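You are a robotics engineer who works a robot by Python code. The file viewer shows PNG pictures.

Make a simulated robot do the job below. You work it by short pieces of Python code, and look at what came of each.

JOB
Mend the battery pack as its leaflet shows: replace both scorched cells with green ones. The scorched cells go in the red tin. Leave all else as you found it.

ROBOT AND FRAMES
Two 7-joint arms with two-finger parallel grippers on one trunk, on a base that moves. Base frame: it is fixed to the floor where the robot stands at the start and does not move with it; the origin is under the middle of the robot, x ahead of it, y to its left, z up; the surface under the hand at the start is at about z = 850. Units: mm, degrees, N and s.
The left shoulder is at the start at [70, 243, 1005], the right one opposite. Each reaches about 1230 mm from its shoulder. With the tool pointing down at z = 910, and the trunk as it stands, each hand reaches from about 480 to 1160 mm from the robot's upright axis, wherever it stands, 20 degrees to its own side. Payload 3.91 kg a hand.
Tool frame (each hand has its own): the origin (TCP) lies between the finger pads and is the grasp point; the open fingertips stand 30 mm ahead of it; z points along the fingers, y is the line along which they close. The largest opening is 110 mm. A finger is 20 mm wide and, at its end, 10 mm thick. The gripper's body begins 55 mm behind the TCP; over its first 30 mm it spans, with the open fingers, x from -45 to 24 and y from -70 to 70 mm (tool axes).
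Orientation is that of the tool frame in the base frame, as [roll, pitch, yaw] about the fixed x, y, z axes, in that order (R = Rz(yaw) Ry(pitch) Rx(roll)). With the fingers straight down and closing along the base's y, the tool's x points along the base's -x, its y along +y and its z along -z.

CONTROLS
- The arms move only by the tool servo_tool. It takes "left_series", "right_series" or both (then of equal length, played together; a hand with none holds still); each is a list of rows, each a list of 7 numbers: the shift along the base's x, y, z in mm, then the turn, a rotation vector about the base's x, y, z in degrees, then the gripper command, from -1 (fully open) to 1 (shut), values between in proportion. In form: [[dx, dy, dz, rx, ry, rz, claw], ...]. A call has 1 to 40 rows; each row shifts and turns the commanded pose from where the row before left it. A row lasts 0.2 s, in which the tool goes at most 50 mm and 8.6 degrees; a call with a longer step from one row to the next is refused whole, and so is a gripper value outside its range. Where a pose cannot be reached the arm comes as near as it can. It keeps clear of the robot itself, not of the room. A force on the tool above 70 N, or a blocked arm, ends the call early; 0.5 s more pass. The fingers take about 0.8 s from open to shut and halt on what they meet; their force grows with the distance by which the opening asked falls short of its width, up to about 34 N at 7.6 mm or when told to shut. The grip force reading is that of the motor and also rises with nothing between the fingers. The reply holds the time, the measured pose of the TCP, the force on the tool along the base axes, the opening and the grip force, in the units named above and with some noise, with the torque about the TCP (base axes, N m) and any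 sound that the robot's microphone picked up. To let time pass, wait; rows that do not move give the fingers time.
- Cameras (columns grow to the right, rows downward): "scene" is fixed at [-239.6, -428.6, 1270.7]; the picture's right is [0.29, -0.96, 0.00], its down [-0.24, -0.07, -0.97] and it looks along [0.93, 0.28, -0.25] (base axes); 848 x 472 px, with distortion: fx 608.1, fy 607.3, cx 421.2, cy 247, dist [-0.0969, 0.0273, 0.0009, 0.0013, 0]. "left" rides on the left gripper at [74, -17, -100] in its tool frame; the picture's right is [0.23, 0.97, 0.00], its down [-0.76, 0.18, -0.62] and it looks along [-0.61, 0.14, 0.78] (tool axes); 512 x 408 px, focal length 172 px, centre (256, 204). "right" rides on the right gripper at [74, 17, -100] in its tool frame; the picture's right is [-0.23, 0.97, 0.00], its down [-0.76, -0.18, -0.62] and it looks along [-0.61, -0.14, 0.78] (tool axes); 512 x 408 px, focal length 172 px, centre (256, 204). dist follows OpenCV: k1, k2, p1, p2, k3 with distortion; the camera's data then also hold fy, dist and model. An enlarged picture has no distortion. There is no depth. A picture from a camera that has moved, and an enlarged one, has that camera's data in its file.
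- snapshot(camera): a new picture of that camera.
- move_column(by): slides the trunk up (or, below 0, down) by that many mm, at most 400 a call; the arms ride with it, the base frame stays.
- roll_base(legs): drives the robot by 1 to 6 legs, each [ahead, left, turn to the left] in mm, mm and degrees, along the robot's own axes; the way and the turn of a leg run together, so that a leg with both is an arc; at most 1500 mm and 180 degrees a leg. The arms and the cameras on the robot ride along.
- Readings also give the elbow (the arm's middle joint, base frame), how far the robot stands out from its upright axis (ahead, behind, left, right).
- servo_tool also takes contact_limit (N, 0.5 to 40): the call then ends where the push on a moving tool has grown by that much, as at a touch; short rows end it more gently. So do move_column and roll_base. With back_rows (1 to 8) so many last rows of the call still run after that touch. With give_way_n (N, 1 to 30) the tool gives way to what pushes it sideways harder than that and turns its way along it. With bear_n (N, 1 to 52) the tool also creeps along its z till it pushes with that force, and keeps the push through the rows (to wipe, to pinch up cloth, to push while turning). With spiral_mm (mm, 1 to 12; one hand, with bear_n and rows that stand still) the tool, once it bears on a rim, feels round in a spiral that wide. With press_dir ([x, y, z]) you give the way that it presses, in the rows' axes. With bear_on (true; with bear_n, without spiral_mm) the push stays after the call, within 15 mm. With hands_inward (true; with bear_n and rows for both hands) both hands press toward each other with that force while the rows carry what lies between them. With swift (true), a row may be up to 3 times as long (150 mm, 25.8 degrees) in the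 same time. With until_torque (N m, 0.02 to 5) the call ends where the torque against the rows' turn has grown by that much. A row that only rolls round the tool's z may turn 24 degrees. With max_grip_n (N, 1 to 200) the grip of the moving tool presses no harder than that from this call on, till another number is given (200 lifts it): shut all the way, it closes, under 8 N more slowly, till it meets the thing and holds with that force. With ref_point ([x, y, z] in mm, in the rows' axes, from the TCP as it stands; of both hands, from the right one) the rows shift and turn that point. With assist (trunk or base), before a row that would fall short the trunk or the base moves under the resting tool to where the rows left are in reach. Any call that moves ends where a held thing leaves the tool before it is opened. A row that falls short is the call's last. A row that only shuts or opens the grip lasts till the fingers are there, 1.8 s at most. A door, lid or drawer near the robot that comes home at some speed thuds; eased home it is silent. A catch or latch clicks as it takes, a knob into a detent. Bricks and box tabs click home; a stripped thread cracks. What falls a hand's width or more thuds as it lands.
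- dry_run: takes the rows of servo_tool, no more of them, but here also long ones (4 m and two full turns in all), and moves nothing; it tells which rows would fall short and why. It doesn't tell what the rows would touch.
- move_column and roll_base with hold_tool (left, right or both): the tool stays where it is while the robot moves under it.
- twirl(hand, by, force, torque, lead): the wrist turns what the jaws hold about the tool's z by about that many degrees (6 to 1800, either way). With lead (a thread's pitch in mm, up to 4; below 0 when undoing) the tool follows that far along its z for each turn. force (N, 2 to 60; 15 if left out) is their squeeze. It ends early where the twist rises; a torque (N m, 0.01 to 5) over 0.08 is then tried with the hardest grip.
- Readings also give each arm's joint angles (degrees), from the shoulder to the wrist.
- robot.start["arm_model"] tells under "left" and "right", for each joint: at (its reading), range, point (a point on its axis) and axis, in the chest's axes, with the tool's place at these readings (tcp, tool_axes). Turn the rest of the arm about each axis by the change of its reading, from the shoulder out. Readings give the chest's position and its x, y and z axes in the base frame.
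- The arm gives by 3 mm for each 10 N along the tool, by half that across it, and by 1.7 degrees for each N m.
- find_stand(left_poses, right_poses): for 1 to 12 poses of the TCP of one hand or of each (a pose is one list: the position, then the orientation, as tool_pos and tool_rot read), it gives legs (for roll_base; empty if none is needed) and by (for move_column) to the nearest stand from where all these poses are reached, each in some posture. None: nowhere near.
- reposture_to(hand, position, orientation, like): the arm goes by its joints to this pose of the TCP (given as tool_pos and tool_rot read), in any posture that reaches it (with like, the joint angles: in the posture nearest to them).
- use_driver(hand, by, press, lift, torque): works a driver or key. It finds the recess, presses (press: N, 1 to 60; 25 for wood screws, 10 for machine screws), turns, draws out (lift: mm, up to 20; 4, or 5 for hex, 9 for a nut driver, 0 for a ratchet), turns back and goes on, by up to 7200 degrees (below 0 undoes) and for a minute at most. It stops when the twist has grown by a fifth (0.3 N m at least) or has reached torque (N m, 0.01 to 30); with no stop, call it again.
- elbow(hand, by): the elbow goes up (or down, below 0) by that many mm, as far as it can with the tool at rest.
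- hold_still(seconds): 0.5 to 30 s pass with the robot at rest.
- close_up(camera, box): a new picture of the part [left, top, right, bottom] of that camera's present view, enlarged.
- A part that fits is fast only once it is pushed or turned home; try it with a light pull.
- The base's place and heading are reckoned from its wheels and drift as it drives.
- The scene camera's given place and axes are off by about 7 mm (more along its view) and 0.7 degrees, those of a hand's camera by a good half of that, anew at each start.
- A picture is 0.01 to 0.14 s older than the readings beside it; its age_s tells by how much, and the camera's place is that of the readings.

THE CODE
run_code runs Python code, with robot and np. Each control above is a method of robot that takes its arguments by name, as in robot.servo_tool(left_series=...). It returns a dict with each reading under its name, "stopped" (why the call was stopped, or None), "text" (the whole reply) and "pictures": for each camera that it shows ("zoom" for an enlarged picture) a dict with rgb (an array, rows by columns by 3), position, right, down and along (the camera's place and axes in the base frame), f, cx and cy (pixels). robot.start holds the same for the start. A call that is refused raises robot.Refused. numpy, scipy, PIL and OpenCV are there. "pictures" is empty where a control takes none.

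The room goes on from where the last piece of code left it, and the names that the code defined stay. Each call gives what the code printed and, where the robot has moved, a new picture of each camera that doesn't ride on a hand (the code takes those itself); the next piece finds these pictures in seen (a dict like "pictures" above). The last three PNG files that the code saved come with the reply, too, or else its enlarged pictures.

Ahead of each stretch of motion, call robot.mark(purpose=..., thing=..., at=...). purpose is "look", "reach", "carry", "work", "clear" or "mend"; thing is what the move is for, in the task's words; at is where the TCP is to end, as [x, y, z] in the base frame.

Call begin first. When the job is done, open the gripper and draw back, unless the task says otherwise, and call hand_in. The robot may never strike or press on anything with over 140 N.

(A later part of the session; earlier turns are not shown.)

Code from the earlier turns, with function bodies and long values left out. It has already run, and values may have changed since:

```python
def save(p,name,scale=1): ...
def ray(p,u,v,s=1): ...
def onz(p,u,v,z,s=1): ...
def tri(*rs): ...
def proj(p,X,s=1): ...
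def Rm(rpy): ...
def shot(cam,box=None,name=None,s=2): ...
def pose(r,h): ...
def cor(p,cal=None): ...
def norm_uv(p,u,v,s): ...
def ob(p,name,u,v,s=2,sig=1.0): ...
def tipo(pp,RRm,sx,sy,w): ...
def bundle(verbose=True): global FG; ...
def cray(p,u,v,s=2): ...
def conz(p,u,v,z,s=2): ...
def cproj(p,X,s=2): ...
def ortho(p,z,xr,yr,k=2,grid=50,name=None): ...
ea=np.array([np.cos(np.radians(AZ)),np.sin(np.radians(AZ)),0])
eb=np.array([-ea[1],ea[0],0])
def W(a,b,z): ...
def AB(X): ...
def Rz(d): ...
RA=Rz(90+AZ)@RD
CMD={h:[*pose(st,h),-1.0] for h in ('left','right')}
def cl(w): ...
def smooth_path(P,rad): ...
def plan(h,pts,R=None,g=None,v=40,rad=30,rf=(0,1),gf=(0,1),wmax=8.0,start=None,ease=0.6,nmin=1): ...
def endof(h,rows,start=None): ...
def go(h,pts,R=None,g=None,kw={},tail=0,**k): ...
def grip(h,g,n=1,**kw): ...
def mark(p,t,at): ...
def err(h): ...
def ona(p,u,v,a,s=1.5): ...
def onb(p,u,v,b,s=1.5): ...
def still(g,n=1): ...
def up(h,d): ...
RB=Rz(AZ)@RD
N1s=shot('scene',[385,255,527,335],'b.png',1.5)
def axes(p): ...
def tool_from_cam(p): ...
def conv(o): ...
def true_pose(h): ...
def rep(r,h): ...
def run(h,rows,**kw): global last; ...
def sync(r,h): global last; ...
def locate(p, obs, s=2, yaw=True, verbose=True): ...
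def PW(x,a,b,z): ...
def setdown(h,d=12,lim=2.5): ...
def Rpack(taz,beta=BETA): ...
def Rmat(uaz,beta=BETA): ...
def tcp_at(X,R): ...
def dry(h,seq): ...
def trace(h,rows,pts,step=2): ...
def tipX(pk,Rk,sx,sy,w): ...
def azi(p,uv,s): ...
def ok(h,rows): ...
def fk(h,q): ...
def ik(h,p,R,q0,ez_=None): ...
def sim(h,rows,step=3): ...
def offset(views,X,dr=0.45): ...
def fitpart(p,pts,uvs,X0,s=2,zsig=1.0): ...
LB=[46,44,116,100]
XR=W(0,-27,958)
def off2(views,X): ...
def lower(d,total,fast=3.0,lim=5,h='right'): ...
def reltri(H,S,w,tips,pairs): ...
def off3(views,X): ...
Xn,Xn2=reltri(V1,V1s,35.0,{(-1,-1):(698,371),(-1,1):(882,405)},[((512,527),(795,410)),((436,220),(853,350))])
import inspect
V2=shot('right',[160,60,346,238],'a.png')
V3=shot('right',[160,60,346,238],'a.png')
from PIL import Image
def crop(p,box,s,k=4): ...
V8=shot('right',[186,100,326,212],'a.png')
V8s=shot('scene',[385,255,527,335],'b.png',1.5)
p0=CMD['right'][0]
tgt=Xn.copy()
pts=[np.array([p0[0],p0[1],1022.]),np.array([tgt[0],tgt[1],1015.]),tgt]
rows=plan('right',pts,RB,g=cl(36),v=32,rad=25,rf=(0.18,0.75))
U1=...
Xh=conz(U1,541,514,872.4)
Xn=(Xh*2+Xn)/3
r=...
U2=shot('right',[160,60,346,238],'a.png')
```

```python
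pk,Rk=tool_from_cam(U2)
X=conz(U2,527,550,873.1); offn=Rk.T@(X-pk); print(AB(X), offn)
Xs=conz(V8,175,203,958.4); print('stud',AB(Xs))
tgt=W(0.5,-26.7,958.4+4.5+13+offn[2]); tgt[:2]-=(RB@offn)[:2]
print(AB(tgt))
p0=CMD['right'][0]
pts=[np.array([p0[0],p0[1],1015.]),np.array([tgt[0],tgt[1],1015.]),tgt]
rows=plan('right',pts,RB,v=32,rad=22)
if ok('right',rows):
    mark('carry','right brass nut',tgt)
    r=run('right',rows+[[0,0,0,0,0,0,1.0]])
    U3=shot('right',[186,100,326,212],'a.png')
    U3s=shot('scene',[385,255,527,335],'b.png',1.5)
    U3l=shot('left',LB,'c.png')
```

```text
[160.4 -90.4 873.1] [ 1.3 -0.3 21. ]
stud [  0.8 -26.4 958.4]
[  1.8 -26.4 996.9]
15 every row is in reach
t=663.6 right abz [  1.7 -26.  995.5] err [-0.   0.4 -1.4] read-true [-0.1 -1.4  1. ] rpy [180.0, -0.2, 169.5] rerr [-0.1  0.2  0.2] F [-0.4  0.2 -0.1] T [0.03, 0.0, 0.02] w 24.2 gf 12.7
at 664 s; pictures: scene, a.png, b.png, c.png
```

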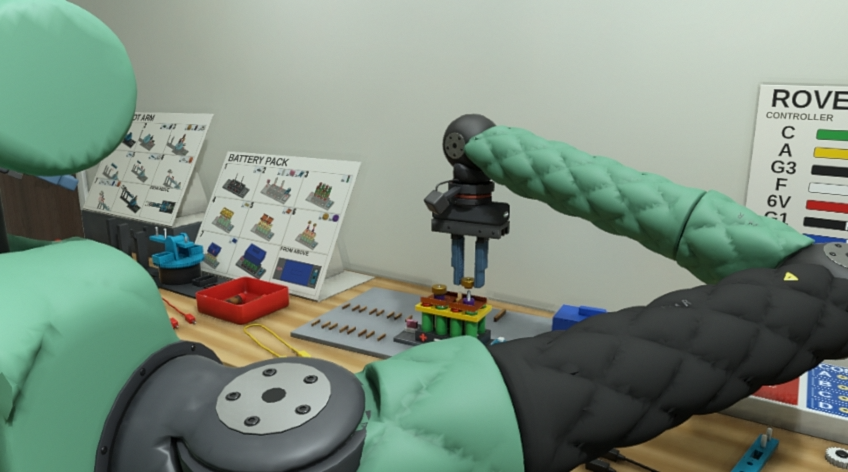

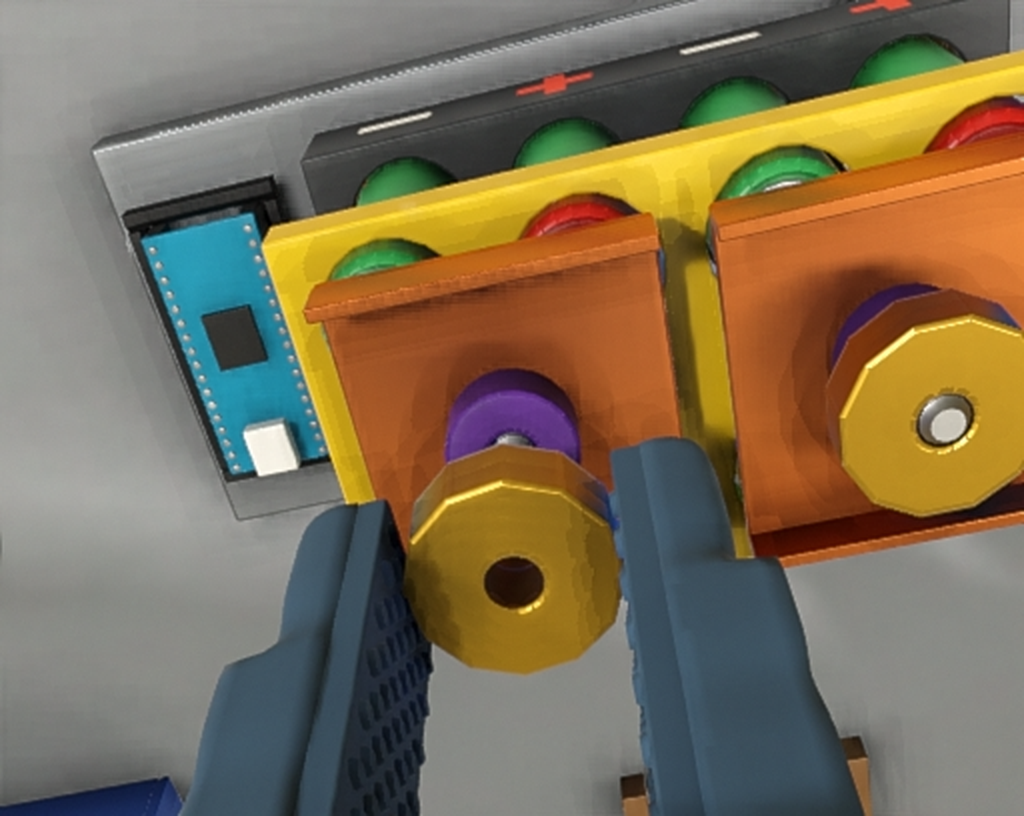

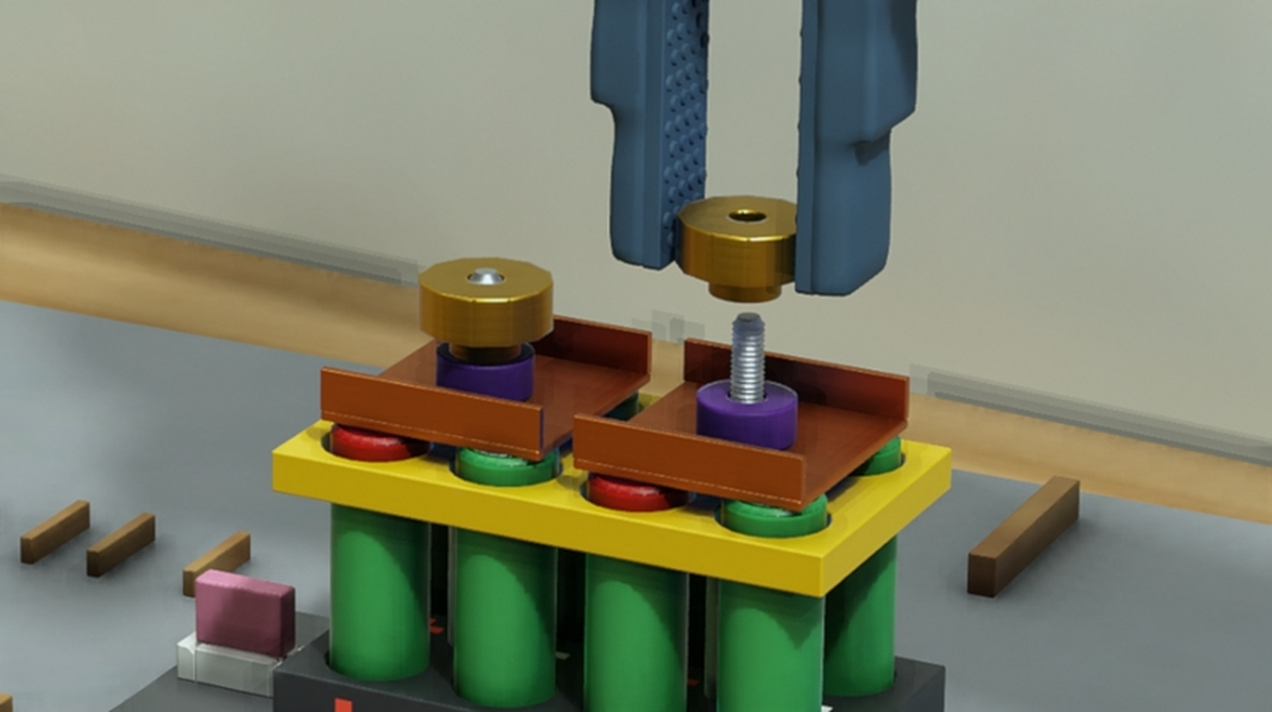

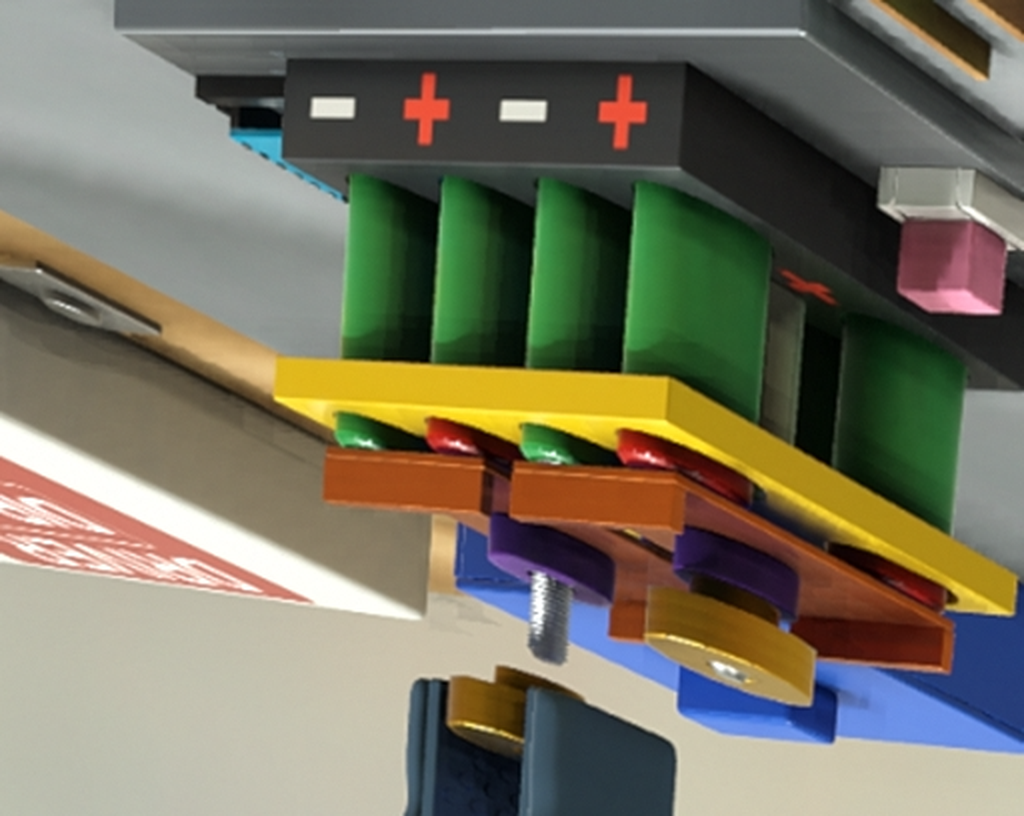

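```python
d=off3([(U3,2,(514,583),(513,440)),(U3s,1.5,(745,290),(748,325)),(U3l,2,(448,703),(548,650),12.4)],XR)
d2=off3([(U3,2,(514,583),(513,440)),(U3s,1.5,(747,216),(748,325)),(U3l,2,(496,674),(548,650),6.6)],XR)
```

```text
lateral [-0.14, -0.65, 0.84] resid [0.08, -0.06, -0.04] shift ab 1.07 -0.32
lateral [-0.14, -0.55, 0.36] resid [-0.03, 0.02, 0.02] shift ab 0.61 -0.32
at 664 s; pictures: none, as the robot has not moved
```

```python
d=(0.6*ea-0.25*eb)
mark('carry','right brass nut',up('right',-15.8)+d)
r=lower(d,16,fast=2.0,lim=4)
U4=shot('right',[186,100,326,212],'a.png')
U4s=shot('scene',[385,255,527,335],'b.png',1.5)
U4l=shot('left',LB,'c.png')
```

```text
t=666.6 right abz [  3.2 -25.5 980.4] err [ 0.8  0.7 10.3] read-true [-1.6 -1.9  2.1] rpy [-179.9, 0.0, 169.0] rerr [-0.1 -0.3 -0.4] F [ 4.3 -0.3  0.2] T [-0.03, -0.06, 0.03] w 24.2 gf 12.9
    ["stopped in row 13 (right hand): the force on the tool changed by as much as was asked; the commanded pose now lies on the row's line, as far along as the tool got"]
at 667 s; pictures: scene, a.png, b.png, c.png
```

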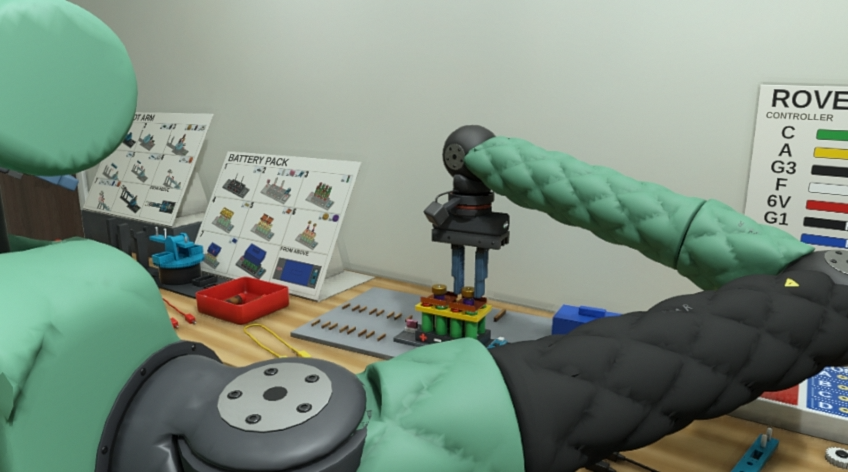

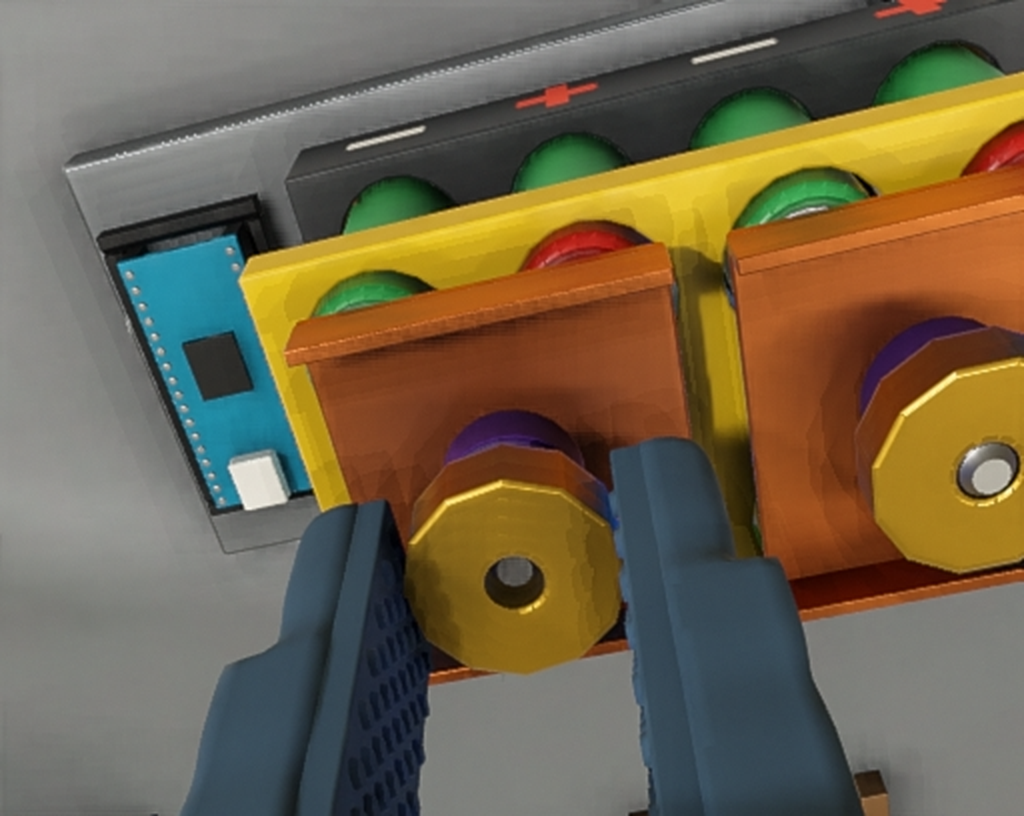

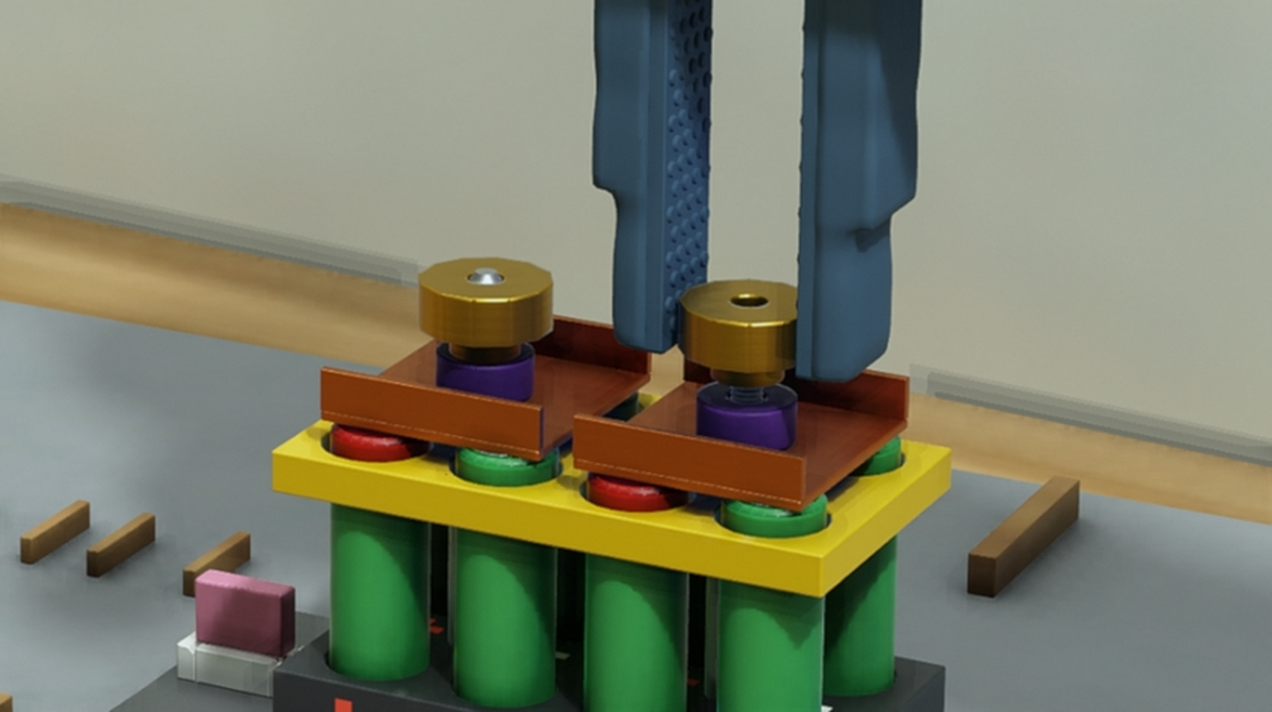

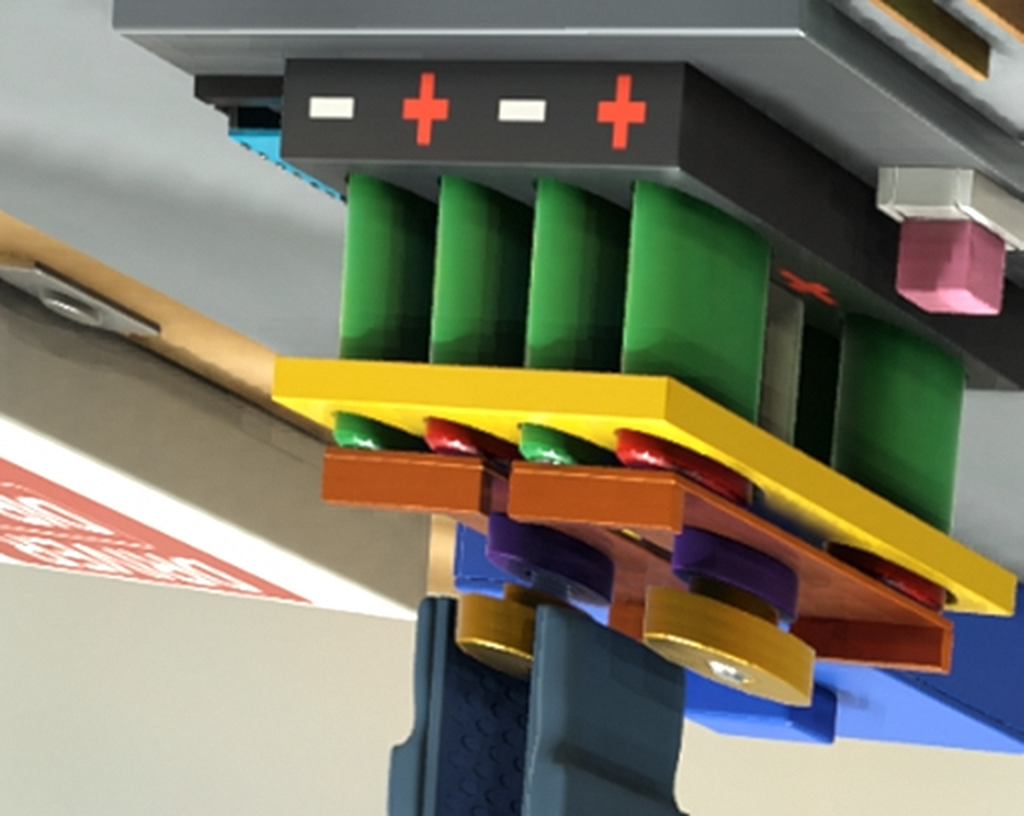

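```python
mark('work','right brass nut',up('right',-4))
r=robot.twirl(hand='right',by=1800,force=15,lead=1.0)
sync(r,'right'); print(r['stopped'], r['right_joint angles'])
U5=shot('right',[186,100,326,212],'a.png')
U5s=shot('scene',[385,255,527,335],'b.png',1.5)
U5l=shot('left',LB,'c.png')
```

```text
t=733.9 right abz [  1.5 -28.2 976.5] err [-1.7 -2.7 -3.9] read-true [-0.4 -0.2  0.8] rpy [-179.6, 0.6, 88.1] rerr [ -0.7  -0.1 -80.9] F [-0.1 -0.2 -0.4] T [-0.01, -0.02, -0.03] w 37.7 gf 0.0
    ['fingers rolled: 1160.0', 'strokes: 7']
None [78.6, 52.2, -56.4, 120.1, 96.2, -115.3, 159.1]
at 734 s; pictures: scene, a.png, b.png, c.png
```

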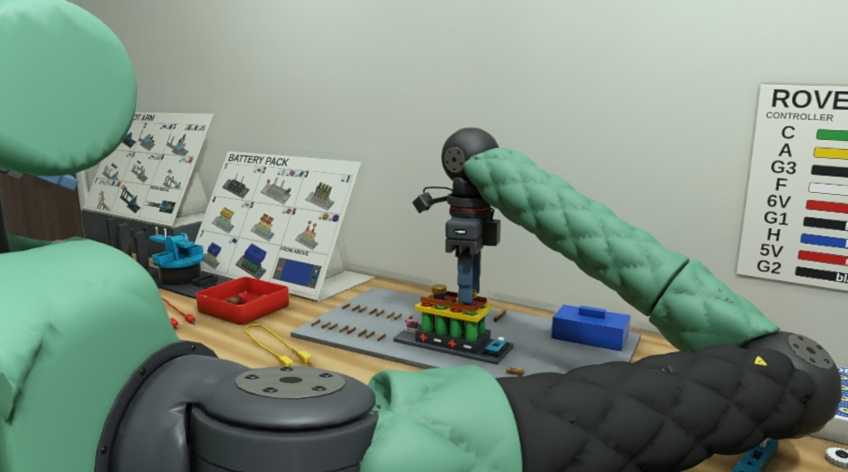

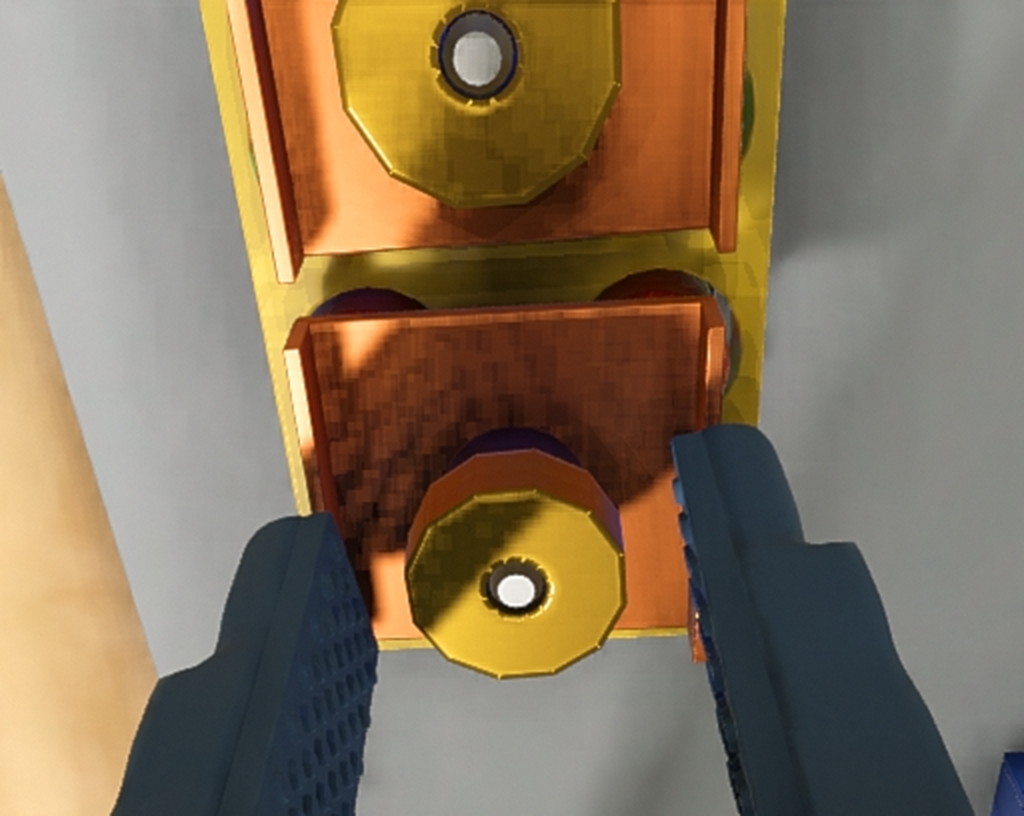

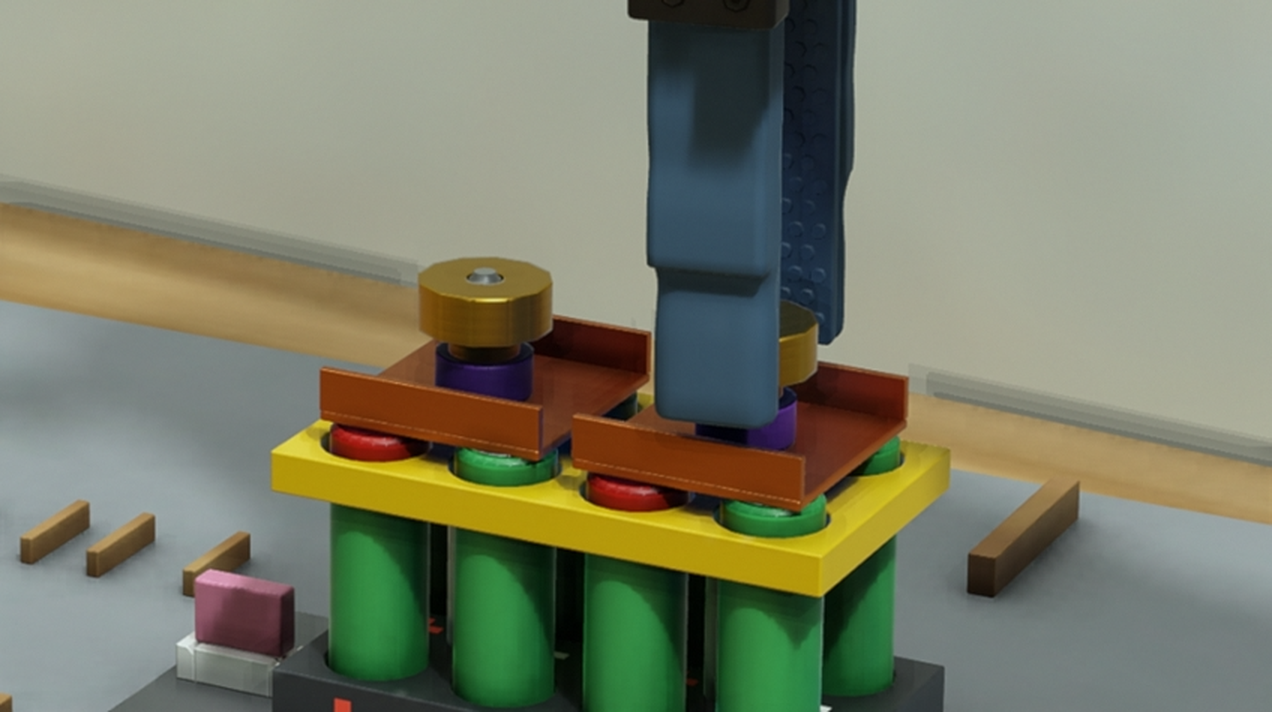

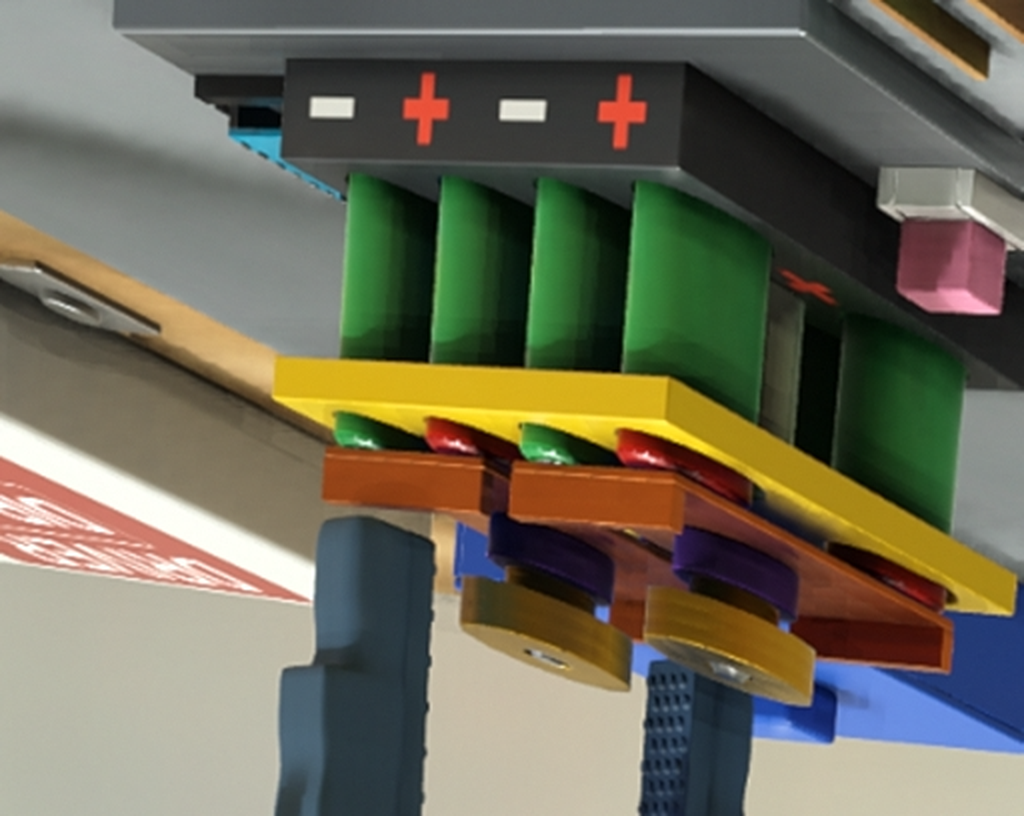

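```python
r=robot.twirl(hand='right',by=520,force=15,lead=1.0)
sync(r,'right'); print(r['stopped'], r['right_joint angles'])
U6=shot('right',[186,100,326,212],'a.png')
U6s=shot('scene',[385,255,527,335],'b.png',1.5)
U6l=shot('left',LB,'c.png')
```

```text
t=789.2 right abz [  1.3 -26.2 974.5] err [-0.2  2.  -2. ] read-true [ 0.7 -0.2  1.1] rpy [179.3, -1.0, -68.8] rerr [  -1.2   -2.9 -156.8] F [-0.4  0.4  0.1] T [-0.03, 0.0, 0.0] w 36.3 gf 0.1
    ['fingers rolled: 456.0', 'strokes: 7', 'stopped: it turns too hard, or the strokes slip, at about 0.46 N m']
it turns too hard, or the strokes slip, at about 0.46 N m [77.8, 51.6, -55.6, 120.2, 95.3, -116.2, -43.9]
at 789 s; pictures: scene, a.png, b.png, c.png
```

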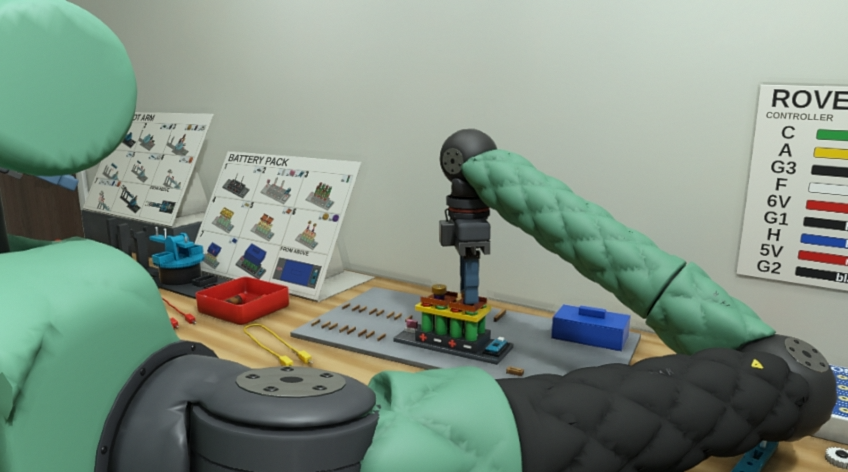

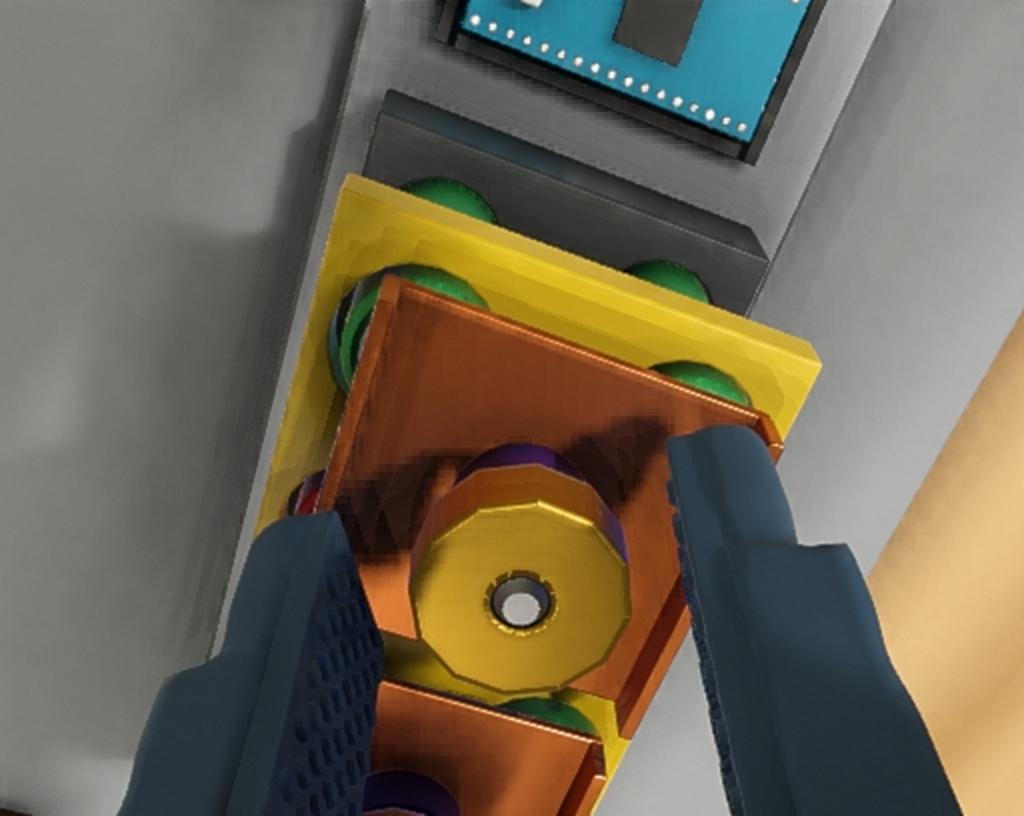

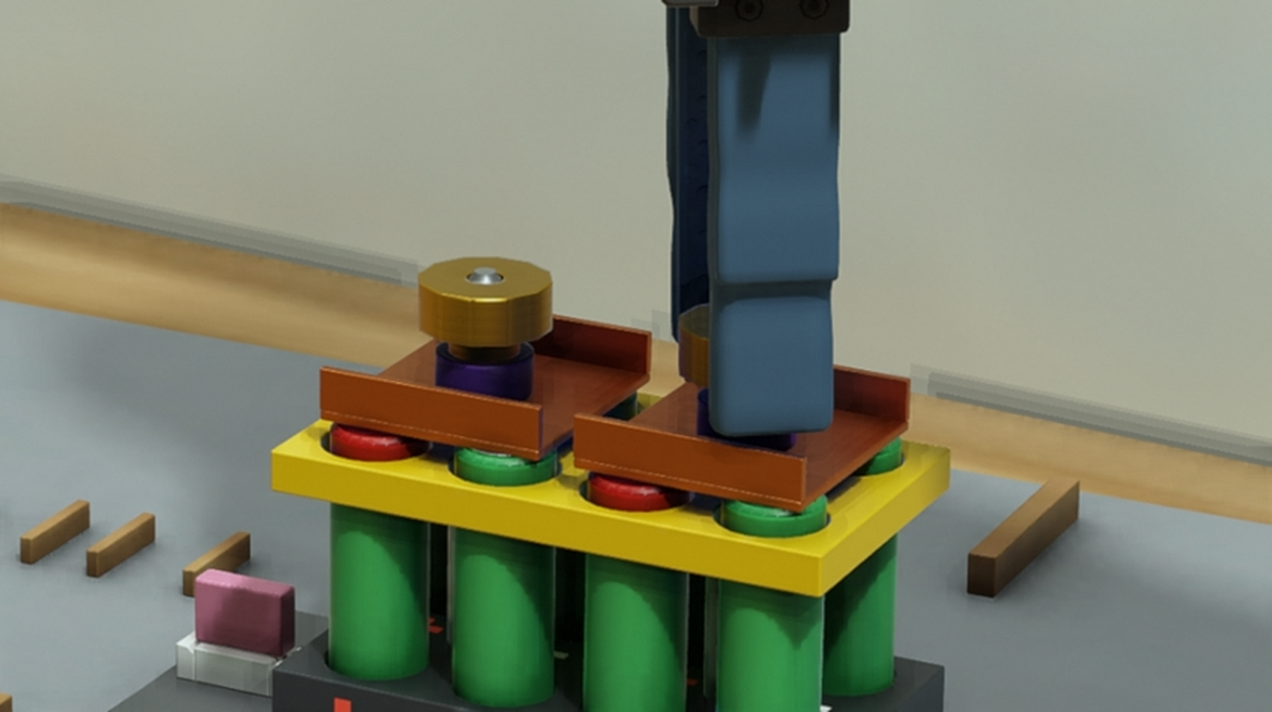

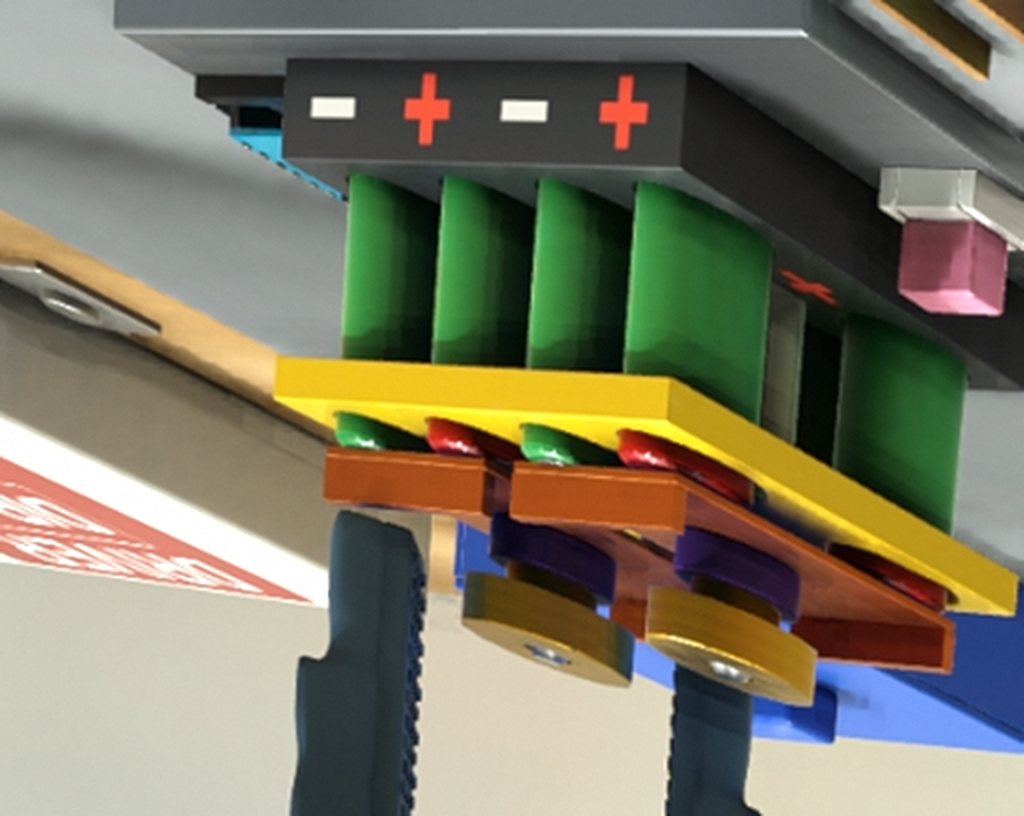

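```python
p0=CMD['right'][0]; tgt=W(135.0,-195,948)
pts=[np.array([p0[0],p0[1],1022.]),np.array([tgt[0],tgt[1],1015.]),tgt]
rows=plan('right',pts,RA,g=cl(36),v=36,rad=25,rf=(0.2,0.75))
if ok('right',rows):
    mark('reach','blue cover',W(135.3,-195,931))
    r=run('right',rows+[[0,0,0,0,0,0,rows[-1][6]]])
    C1=shot('right',[130,40,380,240],'a.png')
    C1s=shot('scene',[385,255,527,335],'b.png',1.5)
    C1t=shot('scene',[520,270,662,350],'c.png',1.5)
    C1l=shot('left',LB)
```

```text
14 every row is in reach
t=793.0 right abz [ 135.3 -195.1  948.9] err [ 0.3 -0.1  0.9] read-true [ 0.2 -1.5  0.7] rpy [180.0, 0.3, -101.3] rerr [ 0.2  0.  -0.4] F [ 0.5  0.7 -1. ] T [-0.01, 0.01, 0.03] w 36.3 gf 0.0
at 793 s; pictures: scene, a.png, b.png, c.png
```

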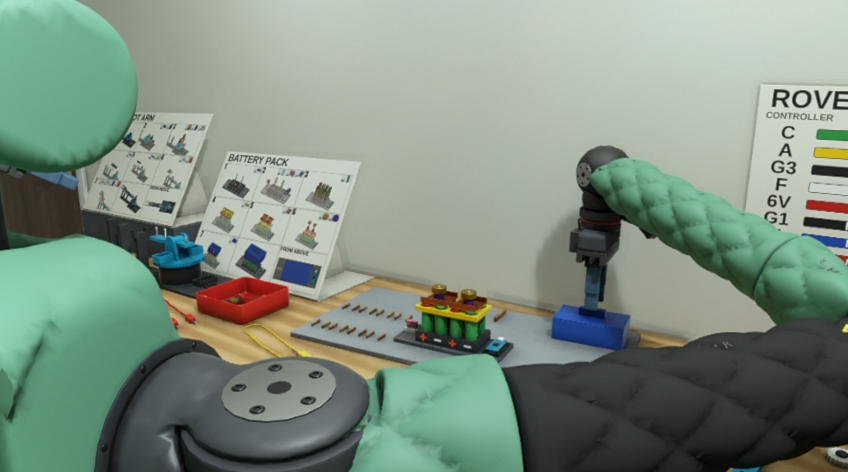

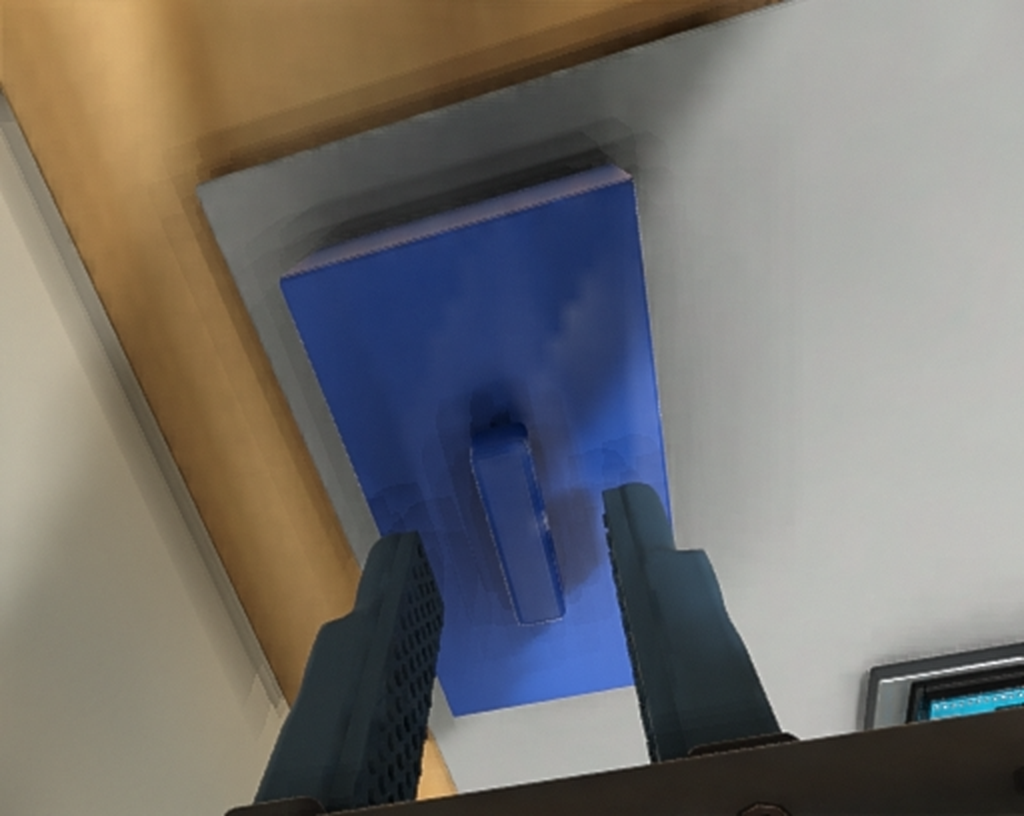

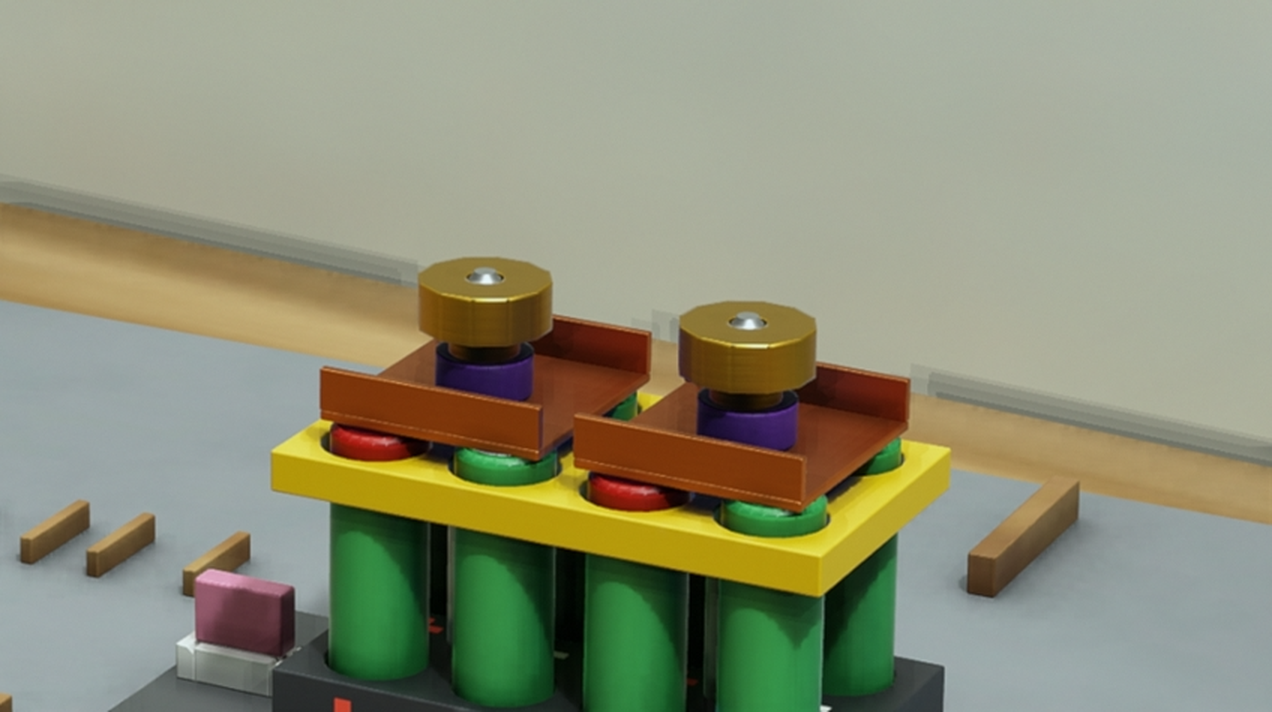

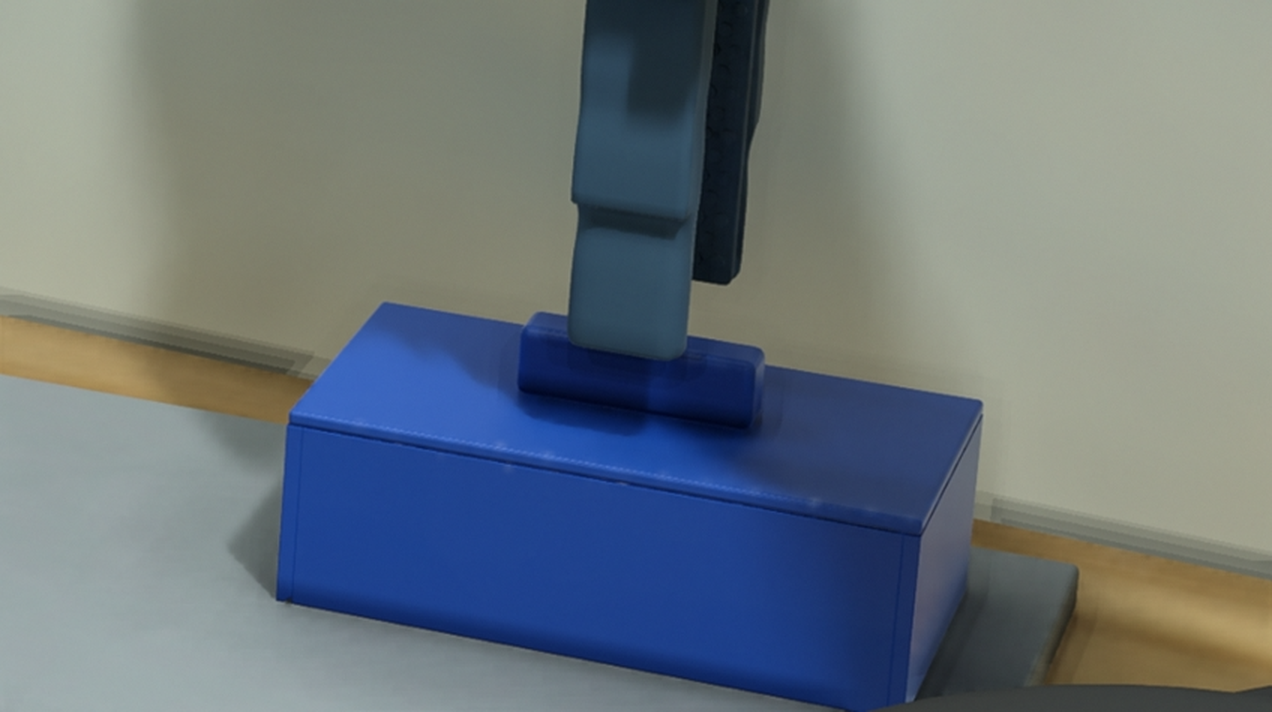

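```python
ims=[crop(p,(250,230,970,712),1.5,1) for p in (N1s,C1s)]
o=Image.new('RGB',(sum(i.width for i in ims),ims[0].height)); x=0
for i in ims: o.paste(i,(x,0)); x+=i.width
o.save('a.png')
Lf=shot('scene',[195,145,375,305],'b.png',2)
zc=898
P=[conz(C1,*uv,zc) for uv in [(281,281),(634,179),(454,716)]]
print([AB(p) for p in P]); print('centre',AB((P[1]+P[2])/2),'len',np.linalg.norm(P[0]-P[2]),np.linalg.norm(P[0]-P[1]))
v=AB(P[2])-AB(P[0]); print('yaw',np.degrees(np.arctan2(-v[0],v[1]))); v=AB(P[0])-AB(P[1]); print(np.degrees(np.arctan2(v[1],v[0])))
print([AB(conz(C1,*uv,910)) for uv in [(471,450),(530,440),(517,624),(565,617)]])
```

```text
[array([ 168.5, -251.9,  898. ]), array([ 100.7, -251.9,  898. ]), array([ 169.1, -135.8,  898. ])]
centre [ 134.9 -193.9  898. ] len 116.05648680483861 67.7574945877059
yaw -0.33271134887619935
0.003839459541955449
[array([ 140.5, -215.8,  910. ]), array([ 128.4, -214.9,  910. ]), array([ 141.6, -171.5,  910. ]), array([ 129.9, -170.8,  910. ])]
at 793 s; pictures: a.png, b.png
```

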